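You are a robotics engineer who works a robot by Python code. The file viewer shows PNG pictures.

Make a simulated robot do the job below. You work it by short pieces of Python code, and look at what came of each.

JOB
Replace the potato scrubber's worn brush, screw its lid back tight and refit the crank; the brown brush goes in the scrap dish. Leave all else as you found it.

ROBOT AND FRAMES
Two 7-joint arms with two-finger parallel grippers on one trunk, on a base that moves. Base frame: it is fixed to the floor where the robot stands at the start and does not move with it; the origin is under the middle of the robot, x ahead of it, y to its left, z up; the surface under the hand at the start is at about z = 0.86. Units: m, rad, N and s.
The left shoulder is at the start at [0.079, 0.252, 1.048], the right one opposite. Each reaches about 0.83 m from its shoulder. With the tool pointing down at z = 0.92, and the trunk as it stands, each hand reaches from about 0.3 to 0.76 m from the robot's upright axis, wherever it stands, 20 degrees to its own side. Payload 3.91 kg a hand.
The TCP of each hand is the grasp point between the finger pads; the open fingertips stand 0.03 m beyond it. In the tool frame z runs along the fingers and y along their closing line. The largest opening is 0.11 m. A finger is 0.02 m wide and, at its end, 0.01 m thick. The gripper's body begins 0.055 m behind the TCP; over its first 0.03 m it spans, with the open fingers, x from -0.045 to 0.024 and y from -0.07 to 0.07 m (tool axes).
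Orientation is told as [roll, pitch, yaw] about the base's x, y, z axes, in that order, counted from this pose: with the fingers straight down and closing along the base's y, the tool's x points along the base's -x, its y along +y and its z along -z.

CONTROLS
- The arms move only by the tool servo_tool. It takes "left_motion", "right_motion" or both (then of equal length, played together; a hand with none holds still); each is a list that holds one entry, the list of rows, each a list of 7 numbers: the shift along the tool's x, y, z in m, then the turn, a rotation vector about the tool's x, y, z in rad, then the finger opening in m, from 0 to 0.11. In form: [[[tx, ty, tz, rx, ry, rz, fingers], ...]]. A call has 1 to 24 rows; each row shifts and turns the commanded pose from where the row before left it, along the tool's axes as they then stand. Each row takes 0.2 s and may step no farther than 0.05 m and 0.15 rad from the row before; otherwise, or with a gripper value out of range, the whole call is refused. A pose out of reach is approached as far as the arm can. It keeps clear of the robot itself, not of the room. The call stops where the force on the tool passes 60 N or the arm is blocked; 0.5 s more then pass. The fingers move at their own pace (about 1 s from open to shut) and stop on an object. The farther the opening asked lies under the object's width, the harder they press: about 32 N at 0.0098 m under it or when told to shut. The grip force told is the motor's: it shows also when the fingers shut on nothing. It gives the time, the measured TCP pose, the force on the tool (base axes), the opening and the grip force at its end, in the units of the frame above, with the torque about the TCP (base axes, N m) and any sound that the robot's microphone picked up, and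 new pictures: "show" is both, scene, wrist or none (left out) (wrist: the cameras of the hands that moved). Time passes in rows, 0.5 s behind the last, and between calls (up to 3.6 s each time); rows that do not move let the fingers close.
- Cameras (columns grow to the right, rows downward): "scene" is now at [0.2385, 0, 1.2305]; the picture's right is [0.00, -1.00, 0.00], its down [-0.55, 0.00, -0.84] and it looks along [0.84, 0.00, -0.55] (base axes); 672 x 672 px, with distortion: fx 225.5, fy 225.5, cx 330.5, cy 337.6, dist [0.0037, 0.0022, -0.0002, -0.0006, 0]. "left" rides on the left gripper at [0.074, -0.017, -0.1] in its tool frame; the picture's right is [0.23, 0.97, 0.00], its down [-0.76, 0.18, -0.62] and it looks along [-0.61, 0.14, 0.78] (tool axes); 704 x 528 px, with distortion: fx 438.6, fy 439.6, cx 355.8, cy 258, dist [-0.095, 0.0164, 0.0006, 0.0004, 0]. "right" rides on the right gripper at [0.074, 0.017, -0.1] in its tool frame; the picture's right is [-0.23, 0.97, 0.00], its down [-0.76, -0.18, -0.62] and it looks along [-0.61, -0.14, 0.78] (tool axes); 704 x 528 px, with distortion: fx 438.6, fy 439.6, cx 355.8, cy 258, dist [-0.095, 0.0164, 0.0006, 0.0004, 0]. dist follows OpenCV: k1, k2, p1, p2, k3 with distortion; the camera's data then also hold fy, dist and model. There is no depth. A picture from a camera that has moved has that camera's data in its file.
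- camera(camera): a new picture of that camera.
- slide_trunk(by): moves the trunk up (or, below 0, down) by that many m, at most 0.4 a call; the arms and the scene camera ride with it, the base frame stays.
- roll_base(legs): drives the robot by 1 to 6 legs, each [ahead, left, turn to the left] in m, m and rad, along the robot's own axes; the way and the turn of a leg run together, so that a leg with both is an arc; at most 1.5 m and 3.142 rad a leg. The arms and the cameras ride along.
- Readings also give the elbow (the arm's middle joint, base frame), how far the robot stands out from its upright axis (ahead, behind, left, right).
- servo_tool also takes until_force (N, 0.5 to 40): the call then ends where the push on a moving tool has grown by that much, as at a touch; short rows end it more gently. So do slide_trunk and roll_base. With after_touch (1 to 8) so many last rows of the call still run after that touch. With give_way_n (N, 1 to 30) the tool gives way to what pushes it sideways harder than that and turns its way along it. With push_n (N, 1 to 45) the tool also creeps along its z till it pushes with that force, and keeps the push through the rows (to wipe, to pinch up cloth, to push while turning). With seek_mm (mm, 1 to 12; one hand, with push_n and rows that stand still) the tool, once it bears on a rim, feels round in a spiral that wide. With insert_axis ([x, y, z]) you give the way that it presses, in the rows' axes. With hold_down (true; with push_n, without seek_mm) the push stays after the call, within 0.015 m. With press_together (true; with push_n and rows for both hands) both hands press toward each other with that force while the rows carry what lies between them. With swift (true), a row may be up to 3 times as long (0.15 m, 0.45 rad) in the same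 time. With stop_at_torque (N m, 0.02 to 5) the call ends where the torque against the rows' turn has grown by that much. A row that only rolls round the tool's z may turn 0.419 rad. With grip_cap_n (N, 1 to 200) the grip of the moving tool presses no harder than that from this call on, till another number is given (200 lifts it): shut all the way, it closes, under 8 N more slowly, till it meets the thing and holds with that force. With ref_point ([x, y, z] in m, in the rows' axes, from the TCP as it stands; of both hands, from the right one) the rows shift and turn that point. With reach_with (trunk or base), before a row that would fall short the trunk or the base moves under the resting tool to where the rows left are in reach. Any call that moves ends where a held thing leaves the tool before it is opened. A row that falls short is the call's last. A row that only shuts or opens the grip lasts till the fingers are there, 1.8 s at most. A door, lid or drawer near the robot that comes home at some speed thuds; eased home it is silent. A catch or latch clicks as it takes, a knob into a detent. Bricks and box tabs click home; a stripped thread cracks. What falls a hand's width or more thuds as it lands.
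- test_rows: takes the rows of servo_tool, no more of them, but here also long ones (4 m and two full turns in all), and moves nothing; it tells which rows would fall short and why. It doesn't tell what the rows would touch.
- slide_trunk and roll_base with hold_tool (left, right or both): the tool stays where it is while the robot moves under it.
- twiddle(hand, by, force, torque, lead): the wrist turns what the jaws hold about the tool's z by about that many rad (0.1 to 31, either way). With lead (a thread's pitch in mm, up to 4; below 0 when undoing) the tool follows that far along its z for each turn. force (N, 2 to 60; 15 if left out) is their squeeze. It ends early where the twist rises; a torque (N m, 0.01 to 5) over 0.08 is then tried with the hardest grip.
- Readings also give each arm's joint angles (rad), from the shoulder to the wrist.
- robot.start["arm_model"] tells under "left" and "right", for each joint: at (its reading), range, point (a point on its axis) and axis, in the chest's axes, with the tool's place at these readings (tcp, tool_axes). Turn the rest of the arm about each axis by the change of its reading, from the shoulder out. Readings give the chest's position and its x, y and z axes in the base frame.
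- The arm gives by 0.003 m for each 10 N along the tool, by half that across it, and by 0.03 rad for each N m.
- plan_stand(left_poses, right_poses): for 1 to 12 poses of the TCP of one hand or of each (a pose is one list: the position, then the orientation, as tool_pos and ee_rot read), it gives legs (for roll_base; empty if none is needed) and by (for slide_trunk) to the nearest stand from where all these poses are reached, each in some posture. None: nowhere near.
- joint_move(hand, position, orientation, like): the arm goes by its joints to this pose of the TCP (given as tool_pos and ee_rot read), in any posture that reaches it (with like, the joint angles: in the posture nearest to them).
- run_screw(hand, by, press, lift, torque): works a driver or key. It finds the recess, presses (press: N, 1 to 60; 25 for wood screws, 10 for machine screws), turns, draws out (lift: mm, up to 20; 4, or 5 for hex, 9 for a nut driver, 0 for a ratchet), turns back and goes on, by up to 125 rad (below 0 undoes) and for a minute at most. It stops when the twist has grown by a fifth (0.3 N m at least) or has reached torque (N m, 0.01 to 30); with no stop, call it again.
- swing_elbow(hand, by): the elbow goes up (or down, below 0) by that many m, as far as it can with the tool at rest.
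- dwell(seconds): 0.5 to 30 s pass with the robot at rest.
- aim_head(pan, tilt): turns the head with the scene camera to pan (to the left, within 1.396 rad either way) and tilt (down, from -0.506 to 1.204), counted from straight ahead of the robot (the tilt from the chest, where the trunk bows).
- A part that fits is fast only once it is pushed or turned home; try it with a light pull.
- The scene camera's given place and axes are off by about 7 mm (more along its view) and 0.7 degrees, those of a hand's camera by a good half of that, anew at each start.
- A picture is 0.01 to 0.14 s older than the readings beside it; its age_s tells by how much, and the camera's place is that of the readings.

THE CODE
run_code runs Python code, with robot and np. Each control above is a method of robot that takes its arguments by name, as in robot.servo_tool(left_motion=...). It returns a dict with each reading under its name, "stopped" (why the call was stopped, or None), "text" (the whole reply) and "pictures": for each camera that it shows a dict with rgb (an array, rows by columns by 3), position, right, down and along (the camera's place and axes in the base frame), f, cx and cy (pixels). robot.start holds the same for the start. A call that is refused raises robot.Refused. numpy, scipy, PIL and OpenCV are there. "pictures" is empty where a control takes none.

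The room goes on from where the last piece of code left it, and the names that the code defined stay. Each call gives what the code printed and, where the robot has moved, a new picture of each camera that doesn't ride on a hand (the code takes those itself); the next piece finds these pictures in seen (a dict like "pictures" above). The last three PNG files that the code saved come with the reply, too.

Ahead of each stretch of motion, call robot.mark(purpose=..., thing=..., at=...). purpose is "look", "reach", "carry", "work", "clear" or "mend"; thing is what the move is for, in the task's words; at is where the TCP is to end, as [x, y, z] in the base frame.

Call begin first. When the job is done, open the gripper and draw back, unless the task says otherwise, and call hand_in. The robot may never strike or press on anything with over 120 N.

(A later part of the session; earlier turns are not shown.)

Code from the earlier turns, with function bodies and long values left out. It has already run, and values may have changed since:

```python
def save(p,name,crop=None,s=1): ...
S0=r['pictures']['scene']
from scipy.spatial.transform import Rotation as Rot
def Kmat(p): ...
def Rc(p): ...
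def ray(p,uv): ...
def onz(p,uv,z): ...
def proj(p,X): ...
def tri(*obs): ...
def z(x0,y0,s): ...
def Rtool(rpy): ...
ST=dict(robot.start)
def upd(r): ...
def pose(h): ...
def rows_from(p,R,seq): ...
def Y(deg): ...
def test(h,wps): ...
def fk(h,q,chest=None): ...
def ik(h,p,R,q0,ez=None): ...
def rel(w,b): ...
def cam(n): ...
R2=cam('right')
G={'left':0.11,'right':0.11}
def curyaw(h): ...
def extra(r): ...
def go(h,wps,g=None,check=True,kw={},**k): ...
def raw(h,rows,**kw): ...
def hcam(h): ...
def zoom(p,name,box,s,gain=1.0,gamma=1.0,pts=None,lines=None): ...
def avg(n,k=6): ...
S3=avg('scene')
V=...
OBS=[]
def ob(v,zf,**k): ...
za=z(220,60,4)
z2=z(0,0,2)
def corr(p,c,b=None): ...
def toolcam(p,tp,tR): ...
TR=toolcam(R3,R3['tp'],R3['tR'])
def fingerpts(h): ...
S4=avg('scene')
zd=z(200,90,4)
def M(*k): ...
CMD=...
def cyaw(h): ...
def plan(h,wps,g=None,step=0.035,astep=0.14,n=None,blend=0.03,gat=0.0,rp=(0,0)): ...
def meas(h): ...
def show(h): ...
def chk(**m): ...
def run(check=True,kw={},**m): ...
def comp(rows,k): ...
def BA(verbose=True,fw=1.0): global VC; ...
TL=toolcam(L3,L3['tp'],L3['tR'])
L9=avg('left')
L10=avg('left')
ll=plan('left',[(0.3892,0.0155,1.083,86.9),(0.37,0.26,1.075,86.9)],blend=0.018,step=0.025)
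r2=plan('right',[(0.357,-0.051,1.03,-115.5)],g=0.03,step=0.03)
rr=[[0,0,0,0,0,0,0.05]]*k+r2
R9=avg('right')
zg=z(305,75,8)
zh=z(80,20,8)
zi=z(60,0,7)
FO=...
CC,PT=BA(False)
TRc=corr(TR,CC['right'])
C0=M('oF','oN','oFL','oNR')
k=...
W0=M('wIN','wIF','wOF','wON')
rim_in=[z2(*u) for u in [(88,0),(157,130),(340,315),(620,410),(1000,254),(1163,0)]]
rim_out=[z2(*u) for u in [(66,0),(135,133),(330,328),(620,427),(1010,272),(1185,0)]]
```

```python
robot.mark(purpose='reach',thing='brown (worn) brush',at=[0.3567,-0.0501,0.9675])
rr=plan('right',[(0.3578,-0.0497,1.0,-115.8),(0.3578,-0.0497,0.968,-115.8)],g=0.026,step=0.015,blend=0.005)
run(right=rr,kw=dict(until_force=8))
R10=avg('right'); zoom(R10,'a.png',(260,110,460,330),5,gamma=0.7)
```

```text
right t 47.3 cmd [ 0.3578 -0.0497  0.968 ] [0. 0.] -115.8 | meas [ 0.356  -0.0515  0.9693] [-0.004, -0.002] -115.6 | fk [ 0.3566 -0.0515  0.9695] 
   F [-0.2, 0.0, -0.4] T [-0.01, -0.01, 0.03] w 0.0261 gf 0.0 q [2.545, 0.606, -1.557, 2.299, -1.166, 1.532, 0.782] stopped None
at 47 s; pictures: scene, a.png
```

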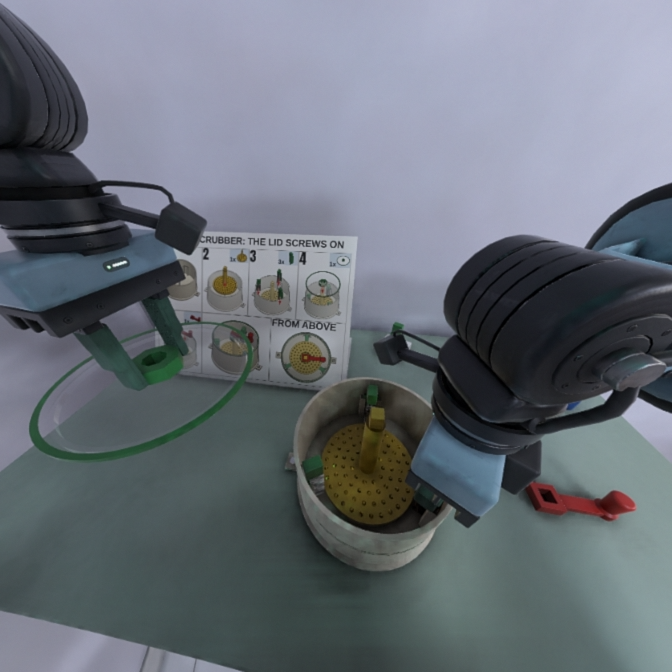

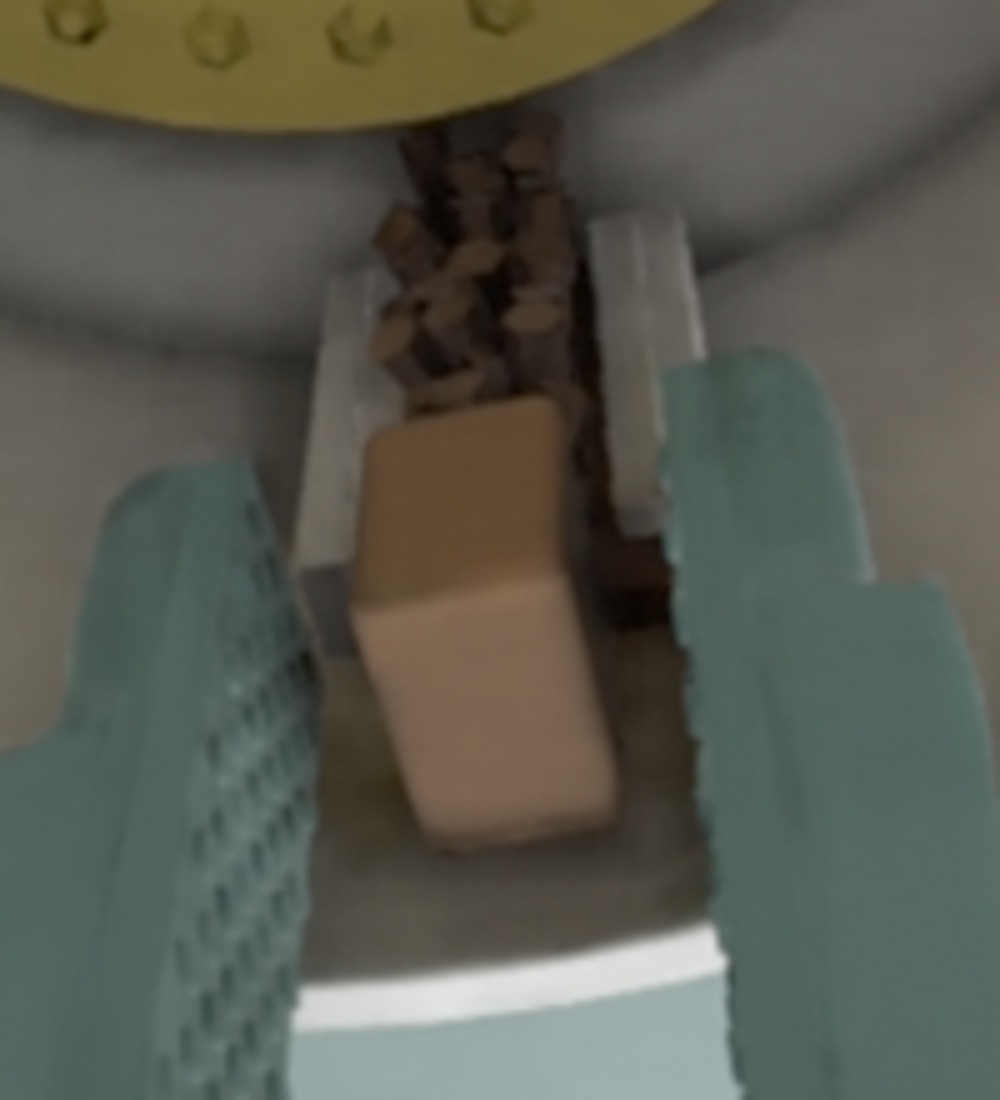

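```python
zj=z(260,110,5)
print([onz(TRc,zj(*u),0.013) for u in [(352,612),(566,570),(622,820),(432,857)]])
run(right=[[0,0,0,0,0,0,0.0]],check=False)
R11=avg('right'); zoom(R11,'a.png',(260,110,460,330),5,gamma=0.7); BR_seat=[CMD['right'][0].copy(),CMD['right'][1].copy()]
if 0.009<ST['right_gripper_width']<0.016:
    robot.mark(purpose='work',thing='brown brush (draw it out of its slot)',at=[0.3567,-0.0501,1.023])
    run(right=[[0,0,-0.005,0,0,0,0]]*11,kw=dict(until_force=20))
    R12=avg('right'); zoom(R12,'b.png',(260,60,460,280),5,gamma=0.6)
```

```text
[array([ 0.0066, -0.0065,  0.013 ]), array([0.0066, 0.0069, 0.013 ]), array([-0.0137,  0.0064,  0.013 ]), array([-0.0139, -0.0067,  0.013 ])]
   > left_mean force: [0.2, -0.2, -1.99]
   > right_mean force: [0.41, -0.54, 0.22]
right t 47.9 cmd [ 0.3578 -0.0497  0.968 ] [0. 0.] -115.8 | meas [ 0.3561 -0.0515  0.9688] [-0.004, -0.002] -115.6 | fk [ 0.3558 -0.0509  0.9688] 
   F [-0.2, 0.2, -0.1] T [0.0, 0.03, -0.01] w 0.0129 gf 31.6 q [2.543, 0.602, -1.557, 2.299, -1.166, 1.532, 0.784] stopped None
right t 50.4 cmd [ 0.3578 -0.0497  1.023 ] [0. 0.] -115.8 | meas [ 0.3558 -0.0515  1.0242] [-0.004, -0.002] -115.6 | fk [ 0.3537 -0.0511  1.0235] 
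   F [-0.3, 1.0, 0.6] T [0.01, 0.0, 0.02] w 0.0129 gf 31.5 q [2.63, 0.597, -1.48, 2.215, -1.03, 1.613, 0.742] stopped None
at 50 s; pictures: scene, a.png, b.png
```

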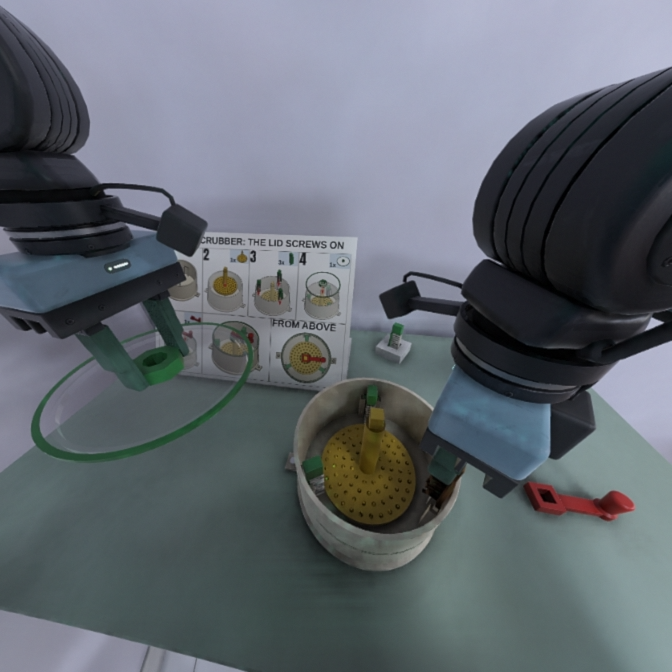

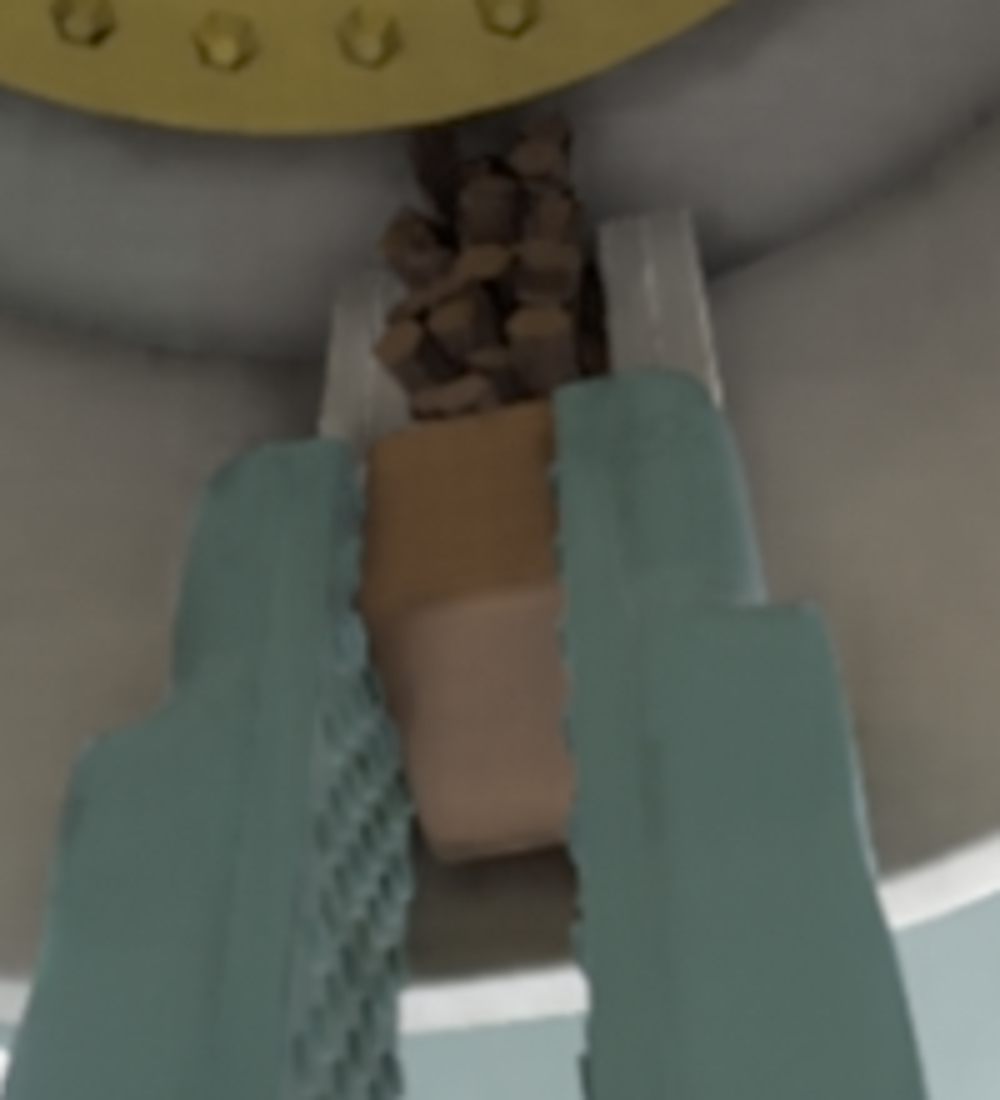

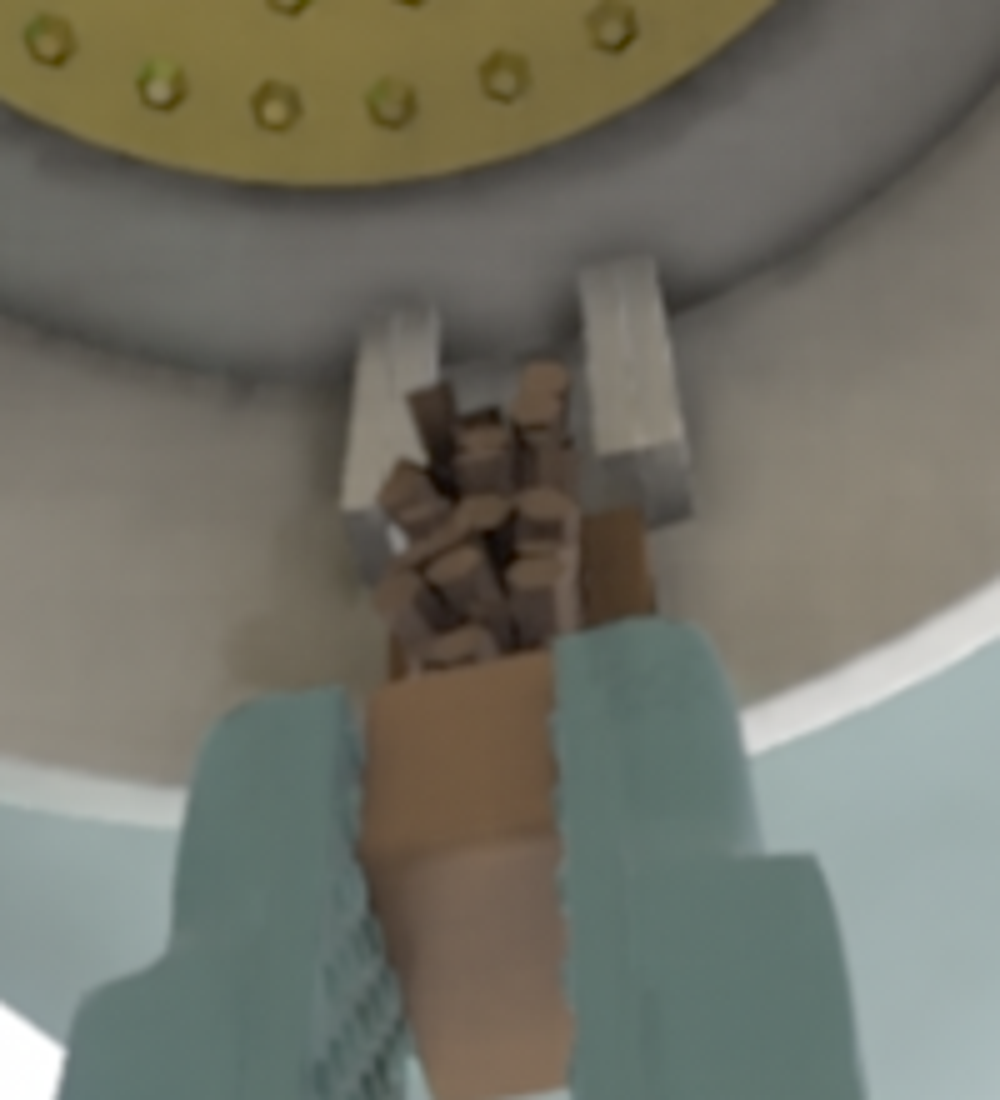

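```python
S10=avg('scene'); print(ST['chest position'],ST['trunk travel left (down, up)'])
S3c=corr(S3,CC['scene']); S4c=corr(S4,CC['scene'])
zoom(S4,'a.png',(470,330,600,420),8,gamma=0.7)
zoom(S10,'b.png',(365,312,425,372),16,gamma=0.7)
zoom(R2,'c.png',(355,205,450,300),10,gamma=0.8)
for nm,a,b in (('NR',(582,399),(226,237)),('FL',(490,341),(340,314)),('NL',(485,371),(349,247)),('FR',(571,363),(231,305))):
    print(nm,tri((S4c,a),(VC['R0'],b)),onz(S4c,a,0.89),onz(VC['R0'],b,0.89))
print(PT['nt'],PT['dNRt'],PT['dNLt'],PT['dFRt'])
```

```text
[0.0616, -0.006, 1.0586] [-0.31, 0.205]
NR (array([ 0.5787, -0.3406,  0.902 ]), [array([-0.7, -0.6]), array([-0.8, -0.6])]) [ 0.5903 -0.3549  0.89  ] [ 0.5871 -0.3463  0.89  ]
FL (array([ 0.7386, -0.2459,  0.894 ]), [array([-0.4, -0.4]), array([-0.7, -0.6])]) [ 0.7432 -0.2496  0.89  ] [ 0.7439 -0.2465  0.89  ]
NL (array([ 0.6374, -0.209 ,  0.8846]), [array([-0.8, -0.9]), array([-1.4, -1.2])]) [ 0.6283 -0.2059  0.89  ] [ 0.6356 -0.2067  0.89  ]
FR (array([ 0.6846, -0.381 ,  0.8997]), [array([-0.5, -0.4]), array([-0.6, -0.5])]) [ 0.6968 -0.3935  0.89  ] [ 0.6939 -0.3866  0.89  ]
[ 0.6791 -0.0229  0.9461] [ 0.6429 -0.0364  0.8843] [0.6662 0.0215 0.8856] [ 0.6956 -0.0639  0.8905]
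at 50 s; pictures: a.png, b.png, c.png
```

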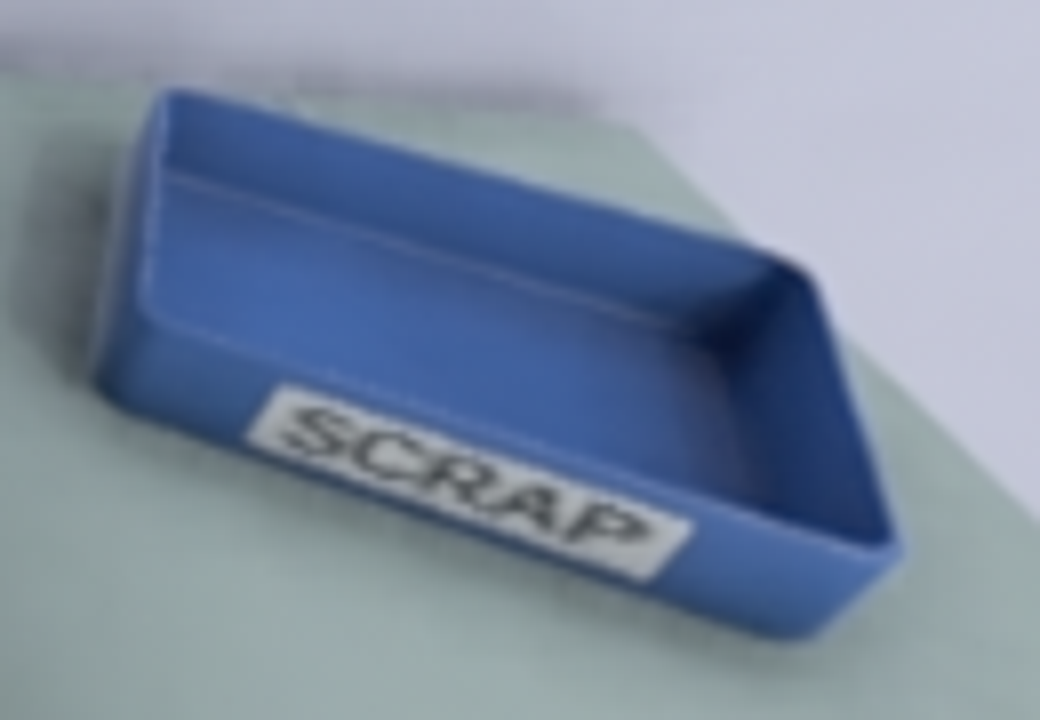

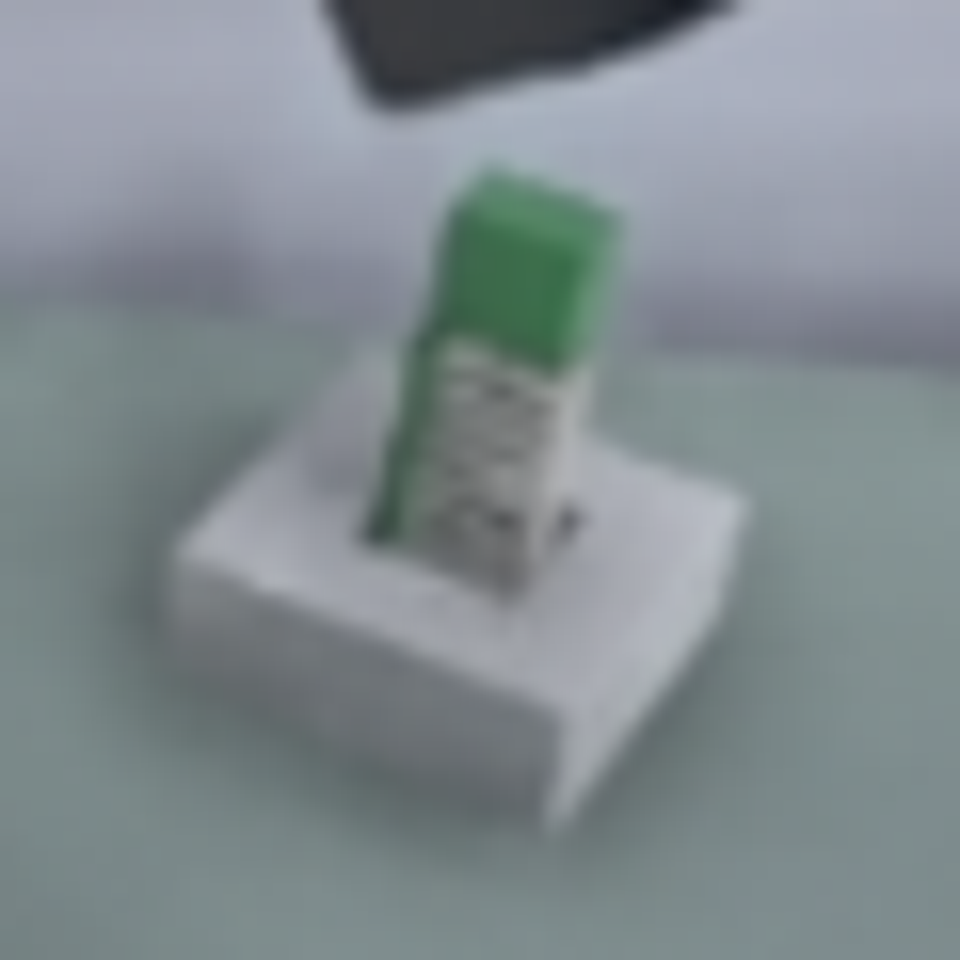

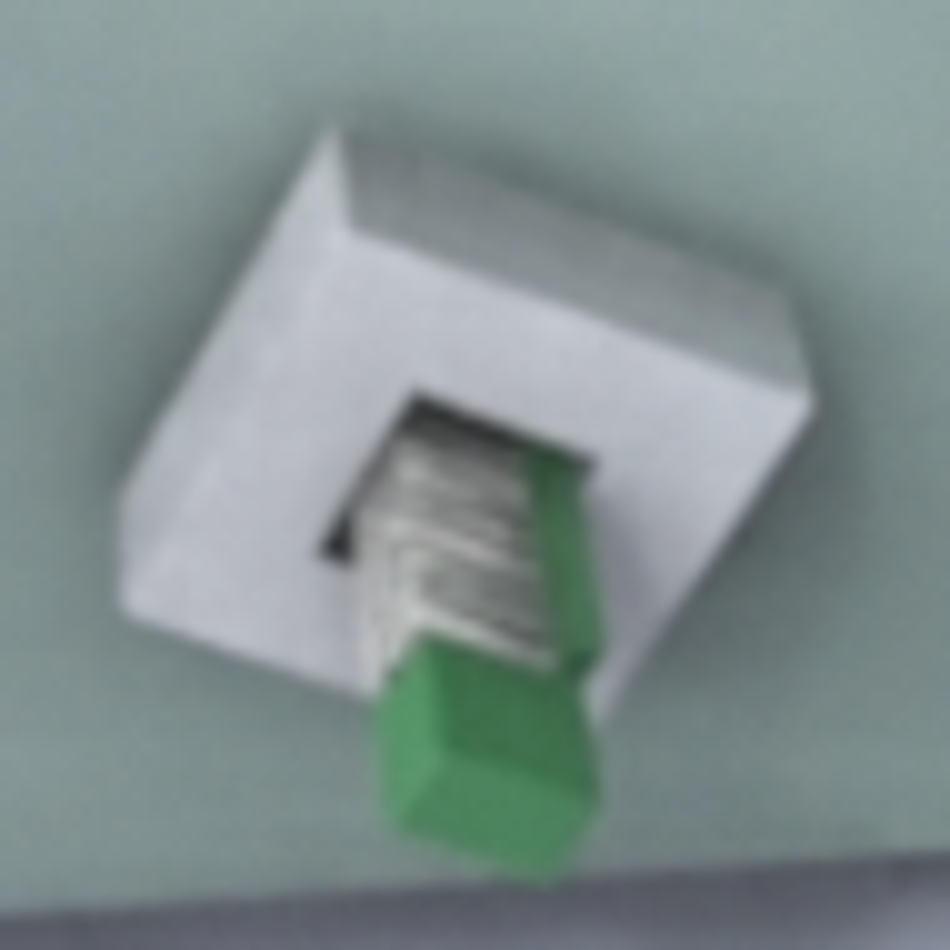

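```python
TILT={'right':0.0,'left':0.0}
def RT(y,t): return Y(y)@Rot.from_rotvec([0,np.radians(t),0]).as_matrix()
def plan5(h,start,wps,g=None,step=0.035,astep=0.135,blend=0.03,gat=0.0,n=None):
    p,R=CMD[h]; P=np.array([[*p,*start]]+[list(w) for w in wps],float)
    E=Rot.from_matrix(RT(*start).T@R).as_rotvec()
    def d(a,b): return max(np.linalg.norm((b-a)[:3])/step,np.radians(np.linalg.norm(b[3:]-a[3:]))/astep,1e-6)
    pts=[P[0]]
    for i in range(1,len(P)-1):
        a,b,c=P[i-1],P[i],P[i+1]
        fa=min(0.45,blend/max(np.linalg.norm((b-a)[:3]),1e-6)); fc=min(0.45,blend/max(np.linalg.norm((c-b)[:3]),1e-6))
        s,e=b+(a-b)*fa,b+(c-b)*fc
        for t in np.linspace(0,1,12): pts.append((1-t)**2*s+2*t*(1-t)*b+t*t*e)
    pts.append(P[-1]); pts=np.array(pts)
    s=np.r_[0,np.cumsum([d(pts[i],pts[i+1]) for i in range(len(pts)-1)])]
    N=max(n or 0,3,int(np.ceil(s[-1]+1.0))); w=np.ones(N); w[0]=0.55; w[-1]=0.45
    u=np.cumsum(w)/w.sum(); g0=G[h]; g1=g0 if g is None else g; seq=[]
    for k in u:
        q=np.array([np.interp(k*s[-1],s,pts[:,j]) for j in range(5)])
        seq.append((q[:3],RT(q[3],q[4])@Rot.from_rotvec(E*(1-k)).as_matrix(),g1 if k>=gat else g0))
    return rows_from(p,R,seq)
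Rd=RT(-200,55); foot=np.array([-0.014,0,0.090])
pd=np.array([0.693,-0.308,0.878])-Rd@foot; print(pd,Rd[:,2],pd+Rd@np.array([-0.045,0,-0.055]),pd+Rd@np.array([-0.07,0,-0.07]))
robot.mark(purpose='carry',thing='brown brush (to the scrap dish)',at=[float(pd[0]),float(pd[1]),float(pd[2]-0.014)])
rr=plan5('right',(-115.8,0),[(0.359,-0.047,1.085,-115.8,0),(0.47,-0.17,1.075,-150,20),(pd[0],pd[1],pd[2]+0.05,-200,55),(*pd,-200,55)],blend=0.018,step=0.03)
print(len(rr)); run(right=rr)
R13=avg('right'); save(R13,'r.png',s=1.5)
```

```text
[ 0.6313 -0.2855  0.9411] [ 0.7698 -0.2802 -0.5736] [ 0.5647 -0.2613  0.9358] [ 0.5397 -0.2522  0.9239]
18
right t 54.4 cmd [ 0.6313 -0.2855  0.9411] [0.     0.9599] -200.0 | meas [ 0.6301 -0.2857  0.9406] [0.003, 0.959] -199.7 | fk [ 0.6292 -0.2863  0.9402] 
   F [-0.2, 0.3, -0.4] T [0.0, 0.02, -0.03] w 0.0128 gf 31.7 q [2.328, 1.194, -1.763, 2.18, -2.494, 1.515, 1.6] stopped None
at 54 s; pictures: scene, r.png
```

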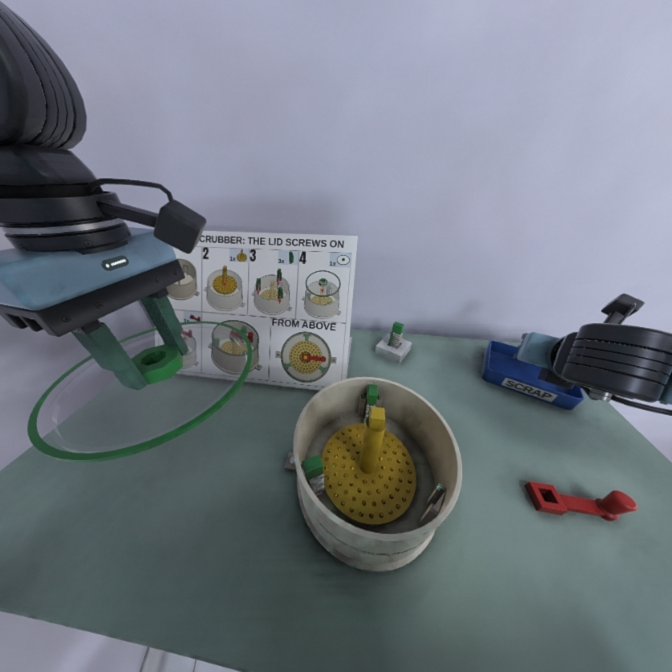

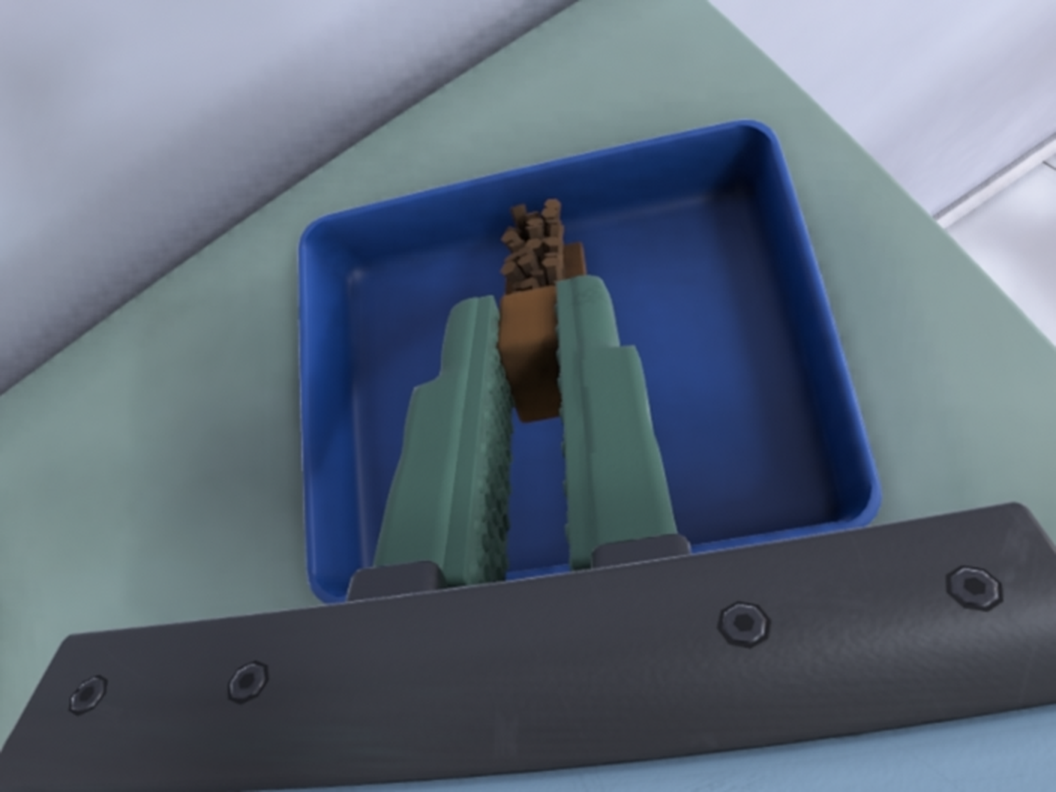

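```python
dn=CMD['right'][1].T@np.array([0,0,-0.003])
run(right=[[*dn,0,0,0,0]]*7,kw=dict(until_force=2.5))
robot.mark(purpose='clear',thing='brown brush',at=[float(v) for v in CMD['right'][0]])
run(right=[[0,0,0,0,0,0,0.032]],check=False)
R14=avg('right'); save(R14,'r.png',s=1.5)
zk=z(355,205,10)
c=[onz(VC['R2'],zk(*u),0.884) for u in [(352,228),(818,403),(118,605)]]; print(c,np.degrees(np.arctan2(*(c[1]-c[0])[[1,0]])),np.degrees(np.arctan2(*(c[2]-c[0])[[1,0]])),(c[1]+c[2])/2)
print([onz(VC['R2'],zk(497,818),zz) for zz in (0.94,0.945)])
```

```text
> stopped in row 6 (right hand): the force on the tool changed by as much as was asked; the commanded pose now lies on the row's line, as far along as the tool got
  (resync right )
right t 56.1 cmd [ 0.6289 -0.2855  0.9285] [0.003 0.959] -199.7 | meas [ 0.6289 -0.2855  0.9285] [0.003, 0.959] -199.7 | fk [ 0.6292 -0.2853  0.9283] 
   F [0.5, 0.8, 0.9] T [-0.07, -0.01, -0.01] w 0.0128 gf 31.6 q [2.297, 1.192, -1.768, 2.18, -2.524, 1.503, 1.62] stopped stopped in row 6 (right hand): the force on the tool changed by as much as was asked; the commanded pose now lies on the row's line, as far along as the tool got
   > left_mean force: [-0.3, 0.1, -1.92]
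   > right_mean force: [-0.06, -0.16, 0.5]
right t 57.1 cmd [ 0.6289 -0.2855  0.9285] [0.003 0.959] -199.7 | meas [ 0.629  -0.2854  0.9284] [0.003, 0.959] -199.7 | fk [ 0.6293 -0.2855  0.9283] 
   F [-0.5, 0.0, 0.3] T [0.0, 0.01, -0.01] w 0.0318 gf 0.0 q [2.297, 1.192, -1.768, 2.18, -2.524, 1.504, 1.62] stopped None
[array([ 0.6435, -0.0367,  0.884 ]), array([0.6701, 0.0211, 0.884 ]), array([ 0.7008, -0.0646,  0.884 ])] 65.30630669534948 -25.951201189917434 [ 0.6854 -0.0217  0.884 ]
[array([ 0.6869, -0.0219,  0.94  ]), array([ 0.6823, -0.0225,  0.945 ])]
at 57 s; pictures: scene, r.png
```

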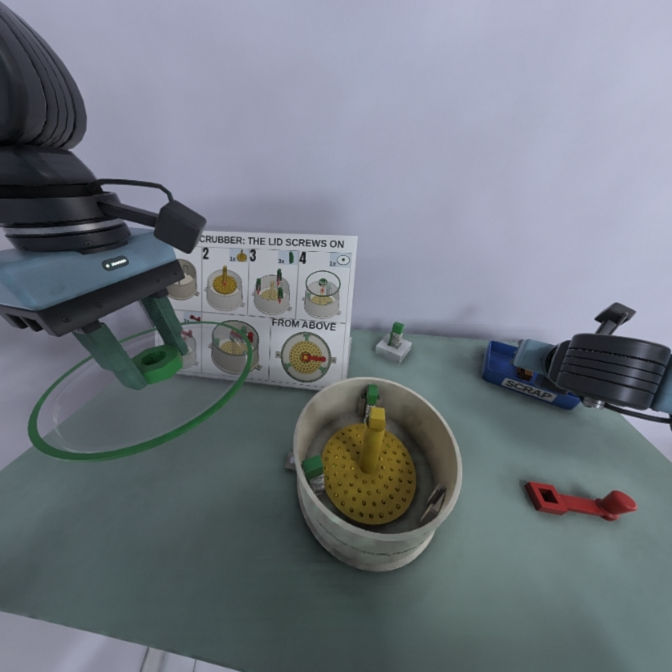

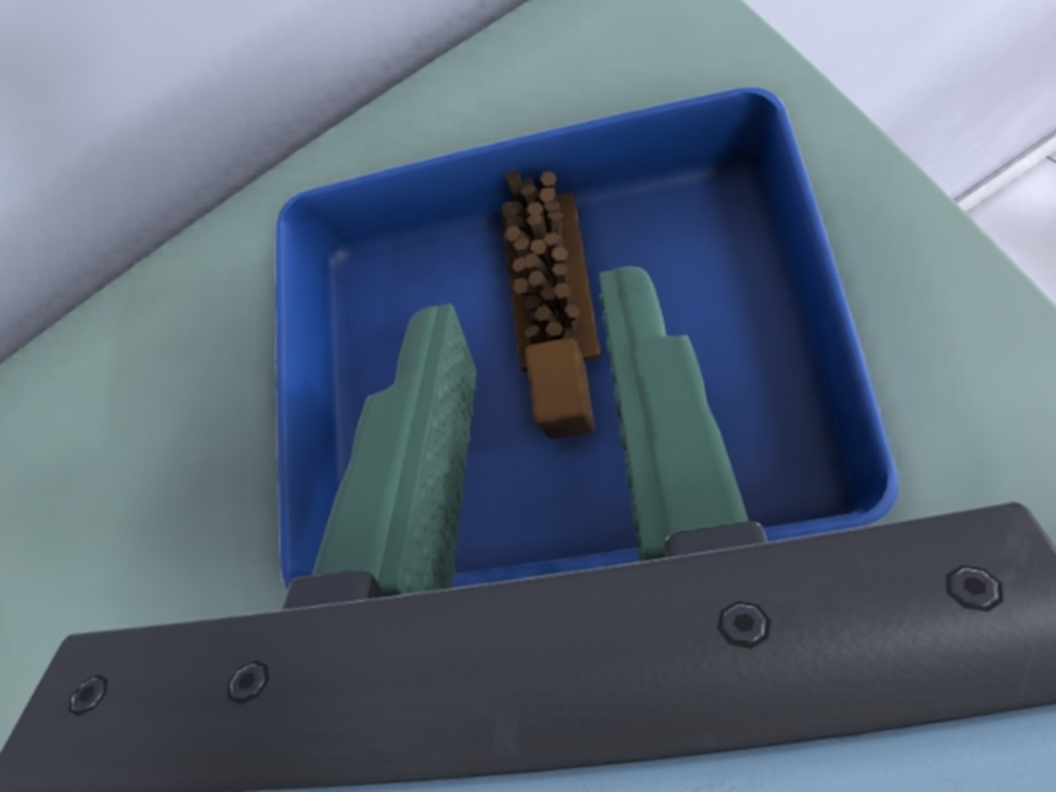

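```python
print('bottom',onz(VC['R2'],(492,127),0.86),'rear',onz(VC['R2'],(480,265),0.86))
o,d1=ray(VC['R2'],(492,127)); _,d2=ray(VC['R2'],(538,357)); nrm=np.cross(d1,d2)
for v,u in (('S2',(357,236)),('S0',(289,256))):
    o2,d=ray(VC[v],u); print('top',o2+d*((o-o2)@nrm)/(d@nrm))
o3,d3=ray(VC['L0'],(189,334)); print('mid',o3+d3*((o-o3)@nrm)/(d3@nrm))
rr=plan5('right',(-199.7,55),[(0.625,-0.275,1.0,-205,48),(0.665,-0.12,1.01,-290,3),(0.684,-0.026,1.0,-295,0)],blend=0.03,step=0.03)
print(len(rr),chk(right=rr))
```

```text
bottom [0.5299 0.0721 0.86  ] rear [0.7226 0.0886 0.86  ]
top [0.6828 0.0857 1.1253]
top [0.6769 0.0834 1.1258]
mid [0.6145 0.0783 1.0147]
19 every row is in reach
at 57 s; pictures: scene
```

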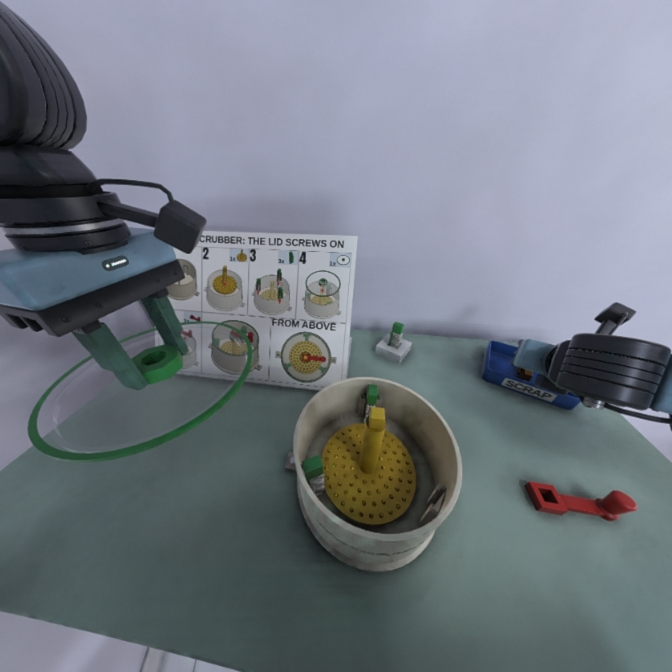

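```python
robot.mark(purpose='reach',thing='new green brush',at=[0.684,-0.026,0.954])
run(right=rr)
R15=avg('right'); save(R15,'r.png',s=1.5); zoom(R15,'a.png',(260,60,460,240),6,gamma=0.8)
```

```text
right t 61.4 cmd [ 0.684 -0.026  1.   ] [0. 0.] -295.0 | meas [ 0.6851 -0.0253  1.0022] [0.004, -0.005] -294.9 | fk [ 0.6852 -0.0267  1.003 ] 
   F [-1.0, 0.4, 0.9] T [0.0, -0.02, -0.01] w 0.0318 gf 0.0 q [2.454, 0.229, -1.719, 0.815, -1.297, 1.712, 2.806] stopped None
at 61 s; pictures: scene, r.png, a.png
```

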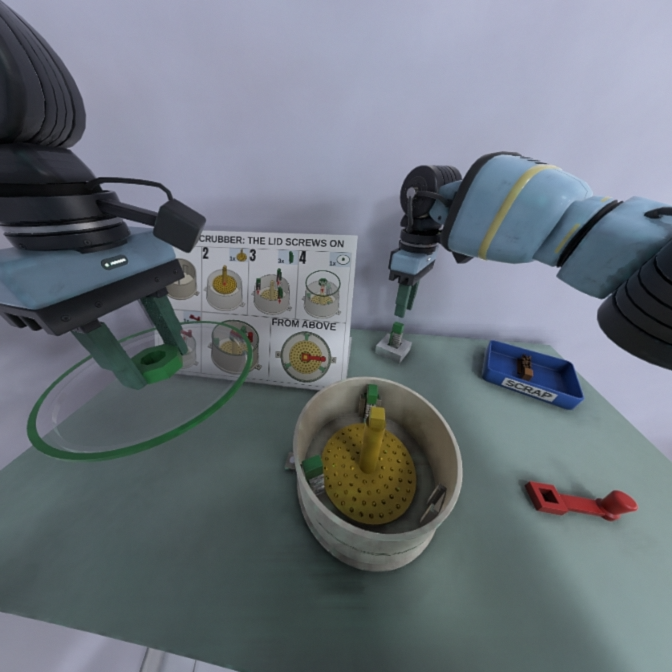

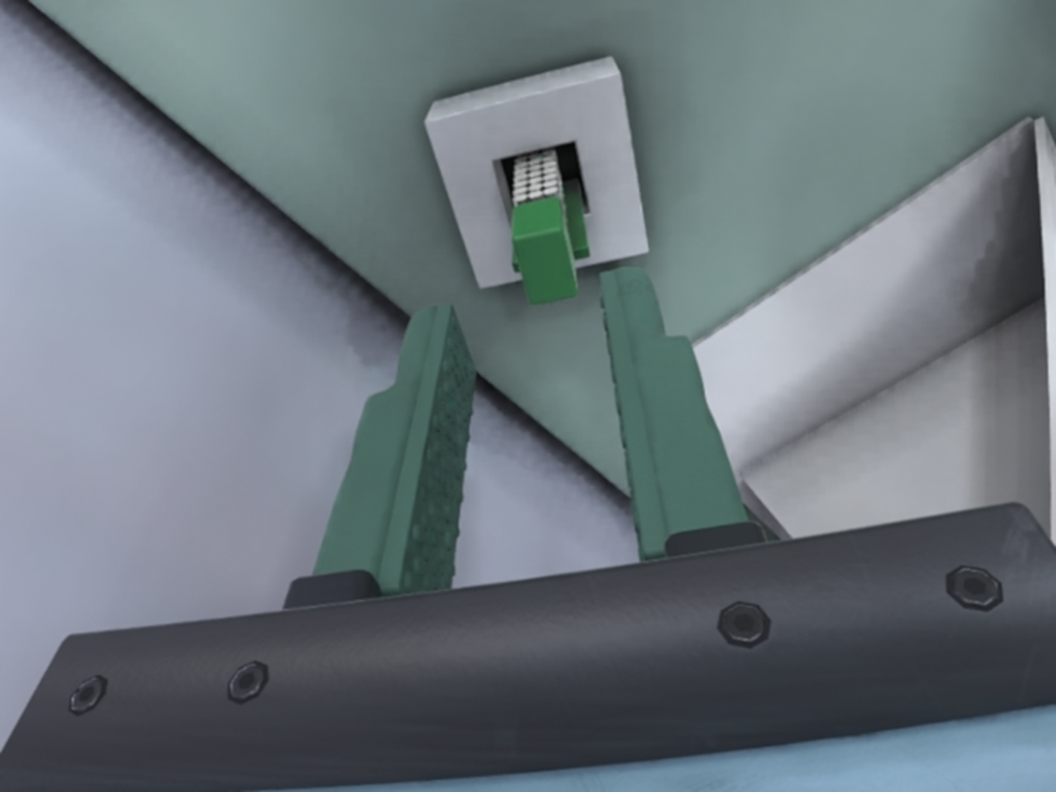

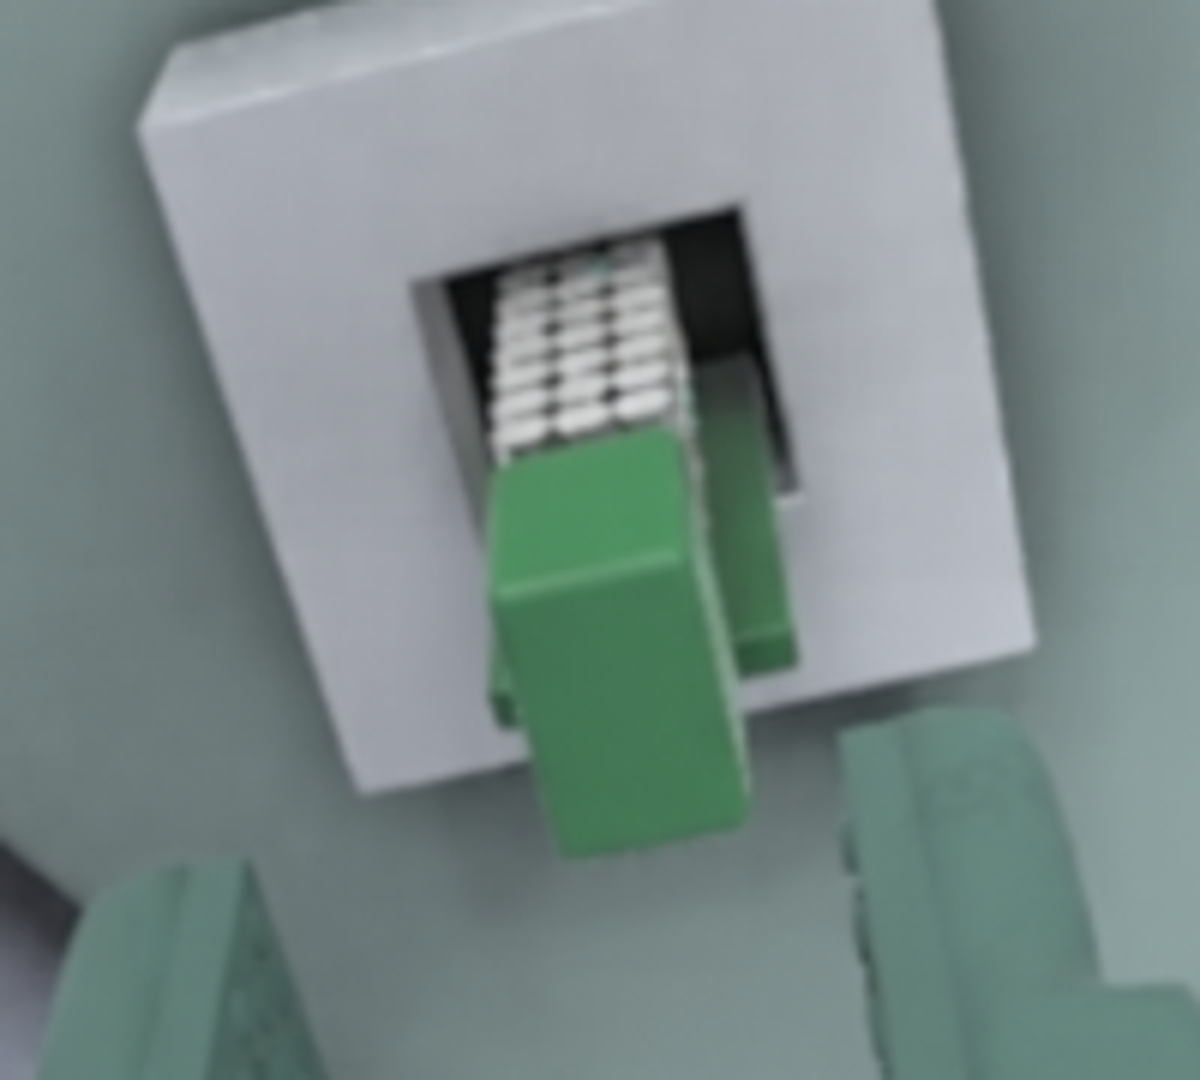

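```python
V['R15']=(R15,'right',1); zm=z(260,60,6); z15=z(0,0,1.5); V['S10']=(S10,'scene',1); zn=z(365,312,16)
OBS[:]=[o for o in OBS if not (o[0] in('R2','S2') and o[1] in('nt','dFRt'))]
ob('R15',zm,n1=(495,596),n2=(684,553),n3=(752,821),n4=(564,862),dFRt=(137,128),dNLt=(1037,646),dFLt=(360,795),e1=(410,284),e2=(741,203),e3=(803,492),m1=(497,464),m2=(678,422))
ob('R15',z15,dNRt=(621,74),dNRb=(611,56))
ob('R2',zk,n1=(392,832),n2=(446,752),n3=(603,802),n4=(548,888),dNRt=(352,228),dNLt=(818,403),dFRt=(118,605),dNRb=(334,120),e2=(418,385),e1=(315,556),e3=(603,462),m2=(428,628))
ob('S10',zn,dNRt=(563,712),dNLt=(170,552),dFRt=(752,500),dNRb=(552,835))
CC,PT=BA(False); TLc=corr(TL,CC['left']);TRc=corr(TR,CC['right'])
for k in('n1','n2','n3','n4','m2','dNRt','dNLt','dFRt','dNRb','e1','e2','e3'): print(k,PT[k])
def intool(v,X):
    q=VC[v]; Xc=Rc(q).T@(X-q['position']); return TRc['position']+Rc(TRc)@Xc
c=np.array([intool('R15',PT[k]) for k in('n1','n2','n3','n4')]); print(c,c.mean(0))
c2=np.array([onz(TRc,zm(*u),c.mean(0)[2]) for u in [(495,596),(684,553),(752,821),(564,862)]]); print(c2,c2.mean(0))
print(np.array([onz(TRc,zm(*u),c.mean(0)[2]+0.022) for u in [(497,464),(678,422),(794,626),(800,668),(500,730)]]))
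V['R10']=(R10,'right',1)
b=np.array([onz(TRc,zj(*u),0.0128) for u in [(352,612),(566,570),(622,820),(432,857)]]); print('brown',b,b.mean(0))
print(np.array([onz(TRc,zj(*u),0.0128+0.022) for u in [(368,432),(558,391)]]))
```

```text
[[-0.002  -0.0002 -0.0021 -0.0027 -0.0052 -0.0056]
 [ 0.0029 -0.0011  0.0026  0.0014  0.0021 -0.003 ]
 [ 0.0011 -0.0065 -0.0023  0.0023 -0.0046  0.0014]] [-0.0003 -0.0003  0.0008  0.0095  0.0298 -0.0014  0.0005 -0.0004]
[('S2', 'wOF', array([0.7, 1.5])), ('R2', 'sFR', array([ 1.8, -0.2])), ('R2', 'gIR', array([0.3, 1.7])), ('R3', 'sNR', array([ 0.2, -1.4])), ('R3', 'gIL', array([1.4, 2.2])), ('R4', 'rN', array([-1.8, -0.1])), ('R9', 'wON', array([-0.2, -1.8])), ('L9', 'wOF', array([5. , 0.3])), ('right', (-1, -1), array([1.3, 0.4]))]
n1 [ 0.6848 -0.0341  0.9429]
n2 [ 0.6736 -0.0285  0.9419]
n3 [ 0.6818 -0.0098  0.942 ]
n4 [ 0.6936 -0.0157  0.9431]
m2 [ 0.6732 -0.0287  0.9211]
dNRt [ 0.6425 -0.0358  0.8844]
dNLt [0.6685 0.0214 0.8837]
dFRt [ 0.7001 -0.0629  0.8847]
dNRb [ 0.6428 -0.0368  0.8614]
e1 [ 0.6913 -0.0394  0.885 ]
e2 [ 0.6661 -0.0275  0.8834]
e3 [ 0.6763 -0.0047  0.8858]
[[ 0.0085 -0.0036  0.0587]
 [ 0.008   0.0088  0.0598]
 [-0.0124  0.0092  0.0598]
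 [-0.012  -0.004   0.0586]] [-0.002   0.0026  0.0592]
[[ 0.0083 -0.0037  0.0592]
 [ 0.0084  0.0089  0.0592]
 [-0.0121  0.0093  0.0592]
 [-0.0123 -0.0041  0.0592]] [-0.0019  0.0026  0.0592]
[[ 0.0082 -0.0042  0.0812]
 [ 0.0082  0.0091  0.0812]
 [-0.0093  0.0141  0.0812]
 [-0.0128  0.0139  0.0812]
 [-0.0127 -0.0094  0.0812]]
brown [[ 0.0067 -0.0066  0.0128]
 [ 0.0067  0.0069  0.0128]
 [-0.0135  0.0063  0.0128]
 [-0.0138 -0.0067  0.0128]] [-0.0035 -0.      0.0128]
[[ 0.0066 -0.0066  0.0348]
 [ 0.0067  0.0069  0.0348]]
at 61 s; pictures: none, as the robot has not moved
```

```python
run(right=[[0.0008,0.0013,0.008,0,0,0,0.026],[0.0008,0.0013,0.016,0,0,0,0.026],[0,0,0.015,0,0,0,0.026],[0,0,0.0074,0,0,0,0.026]])
R16=avg('right'); zoom(R16,'a.png',(260,110,460,330),5,gamma=0.7,pts=[zj(*u) for u in [(352,612),(566,570),(622,820),(432,857),(368,432),(558,391)]])
```

```text
right t 62.6 cmd [ 0.681  -0.0264  0.9536] [0. 0.] -295.0 | meas [ 0.6821 -0.0254  0.9551] [0.002, -0.005] -295.3 | fk [ 0.682  -0.0264  0.9561] 
   F [0.1, 0.2, -0.3] T [0.0, 0.01, 0.0] w 0.0257 gf 0.1 q [2.393, 0.278, -1.735, 0.932, -1.323, 1.628, 2.873] stopped None
at 63 s; pictures: scene, a.png
```

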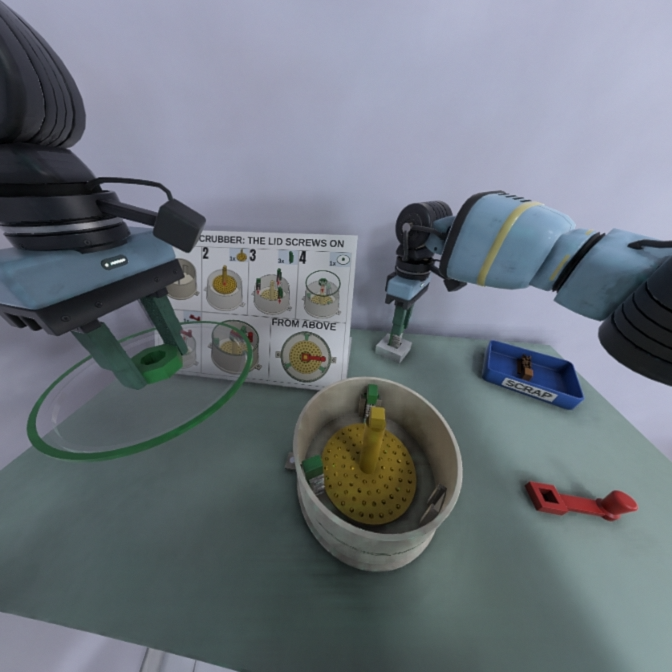

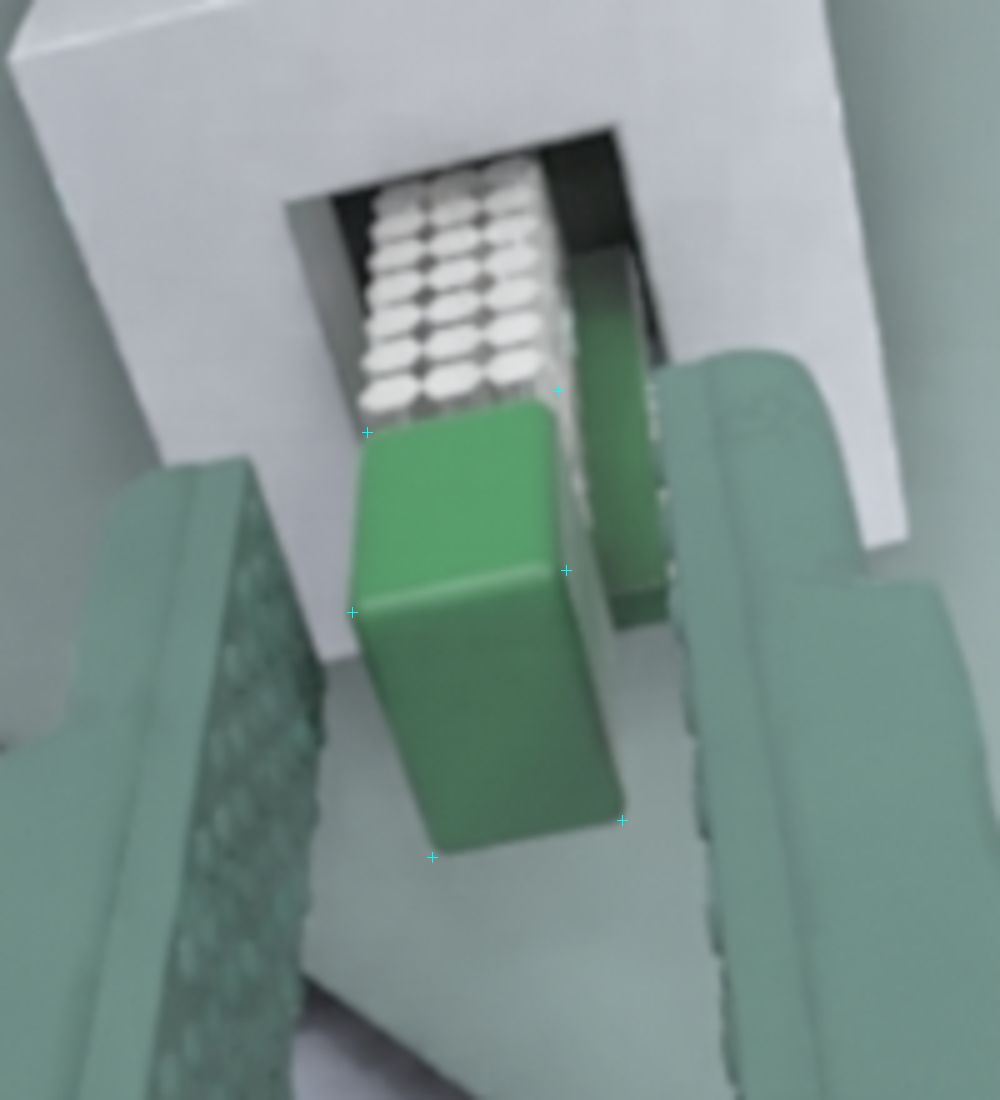

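```python
run(right=[[0,0,0,0,0,0,0.0]],check=False)
R17=avg('right')
assert 0.009<ST['right_gripper_width']<0.016
robot.mark(purpose='carry',thing='new green brush (to the empty slot)',at=[0.3567,-0.0501,1.03])
p=CMD['right'][0]
run(right=[[0,0,-0.005,0,0,0,0],[0,0,-0.01,0,0,0,0],[0,0,-0.012,0,0,0,0],[0,0,-0.012,0,0,0,0]])
R18=avg('right'); zoom(R18,'a.png',(260,30,460,300),4,gamma=0.7)
```

```text
> left_mean force: [-0.08, 0.19, -1.51]
   > right_mean force: [-0.03, 0.04, -0.11]
right t 63.6 cmd [ 0.681  -0.0264  0.9536] [0. 0.] -295.0 | meas [ 0.6821 -0.0254  0.955 ] [0.002, -0.005] -295.3 | fk [ 0.6819 -0.0264  0.9561] 
   F [0.2, 0.4, 0.5] T [0.0, 0.02, -0.03] w 0.0126 gf 31.9 q [2.393, 0.278, -1.735, 0.932, -1.323, 1.628, 2.873] stopped None
right t 64.8 cmd [ 0.681  -0.0264  0.9926] [0. 0.] -295.0 | meas [ 0.6827 -0.0254  0.9938] [0.002, -0.005] -295.3 | fk [ 0.6819 -0.026   0.9942] 
   F [-0.4, 0.2, -0.4] T [0.0, 0.02, 0.01] w 0.0126 gf 31.8 q [2.443, 0.248, -1.716, 0.862, -1.304, 1.696, 2.84] stopped None
at 65 s; pictures: scene, a.png
```

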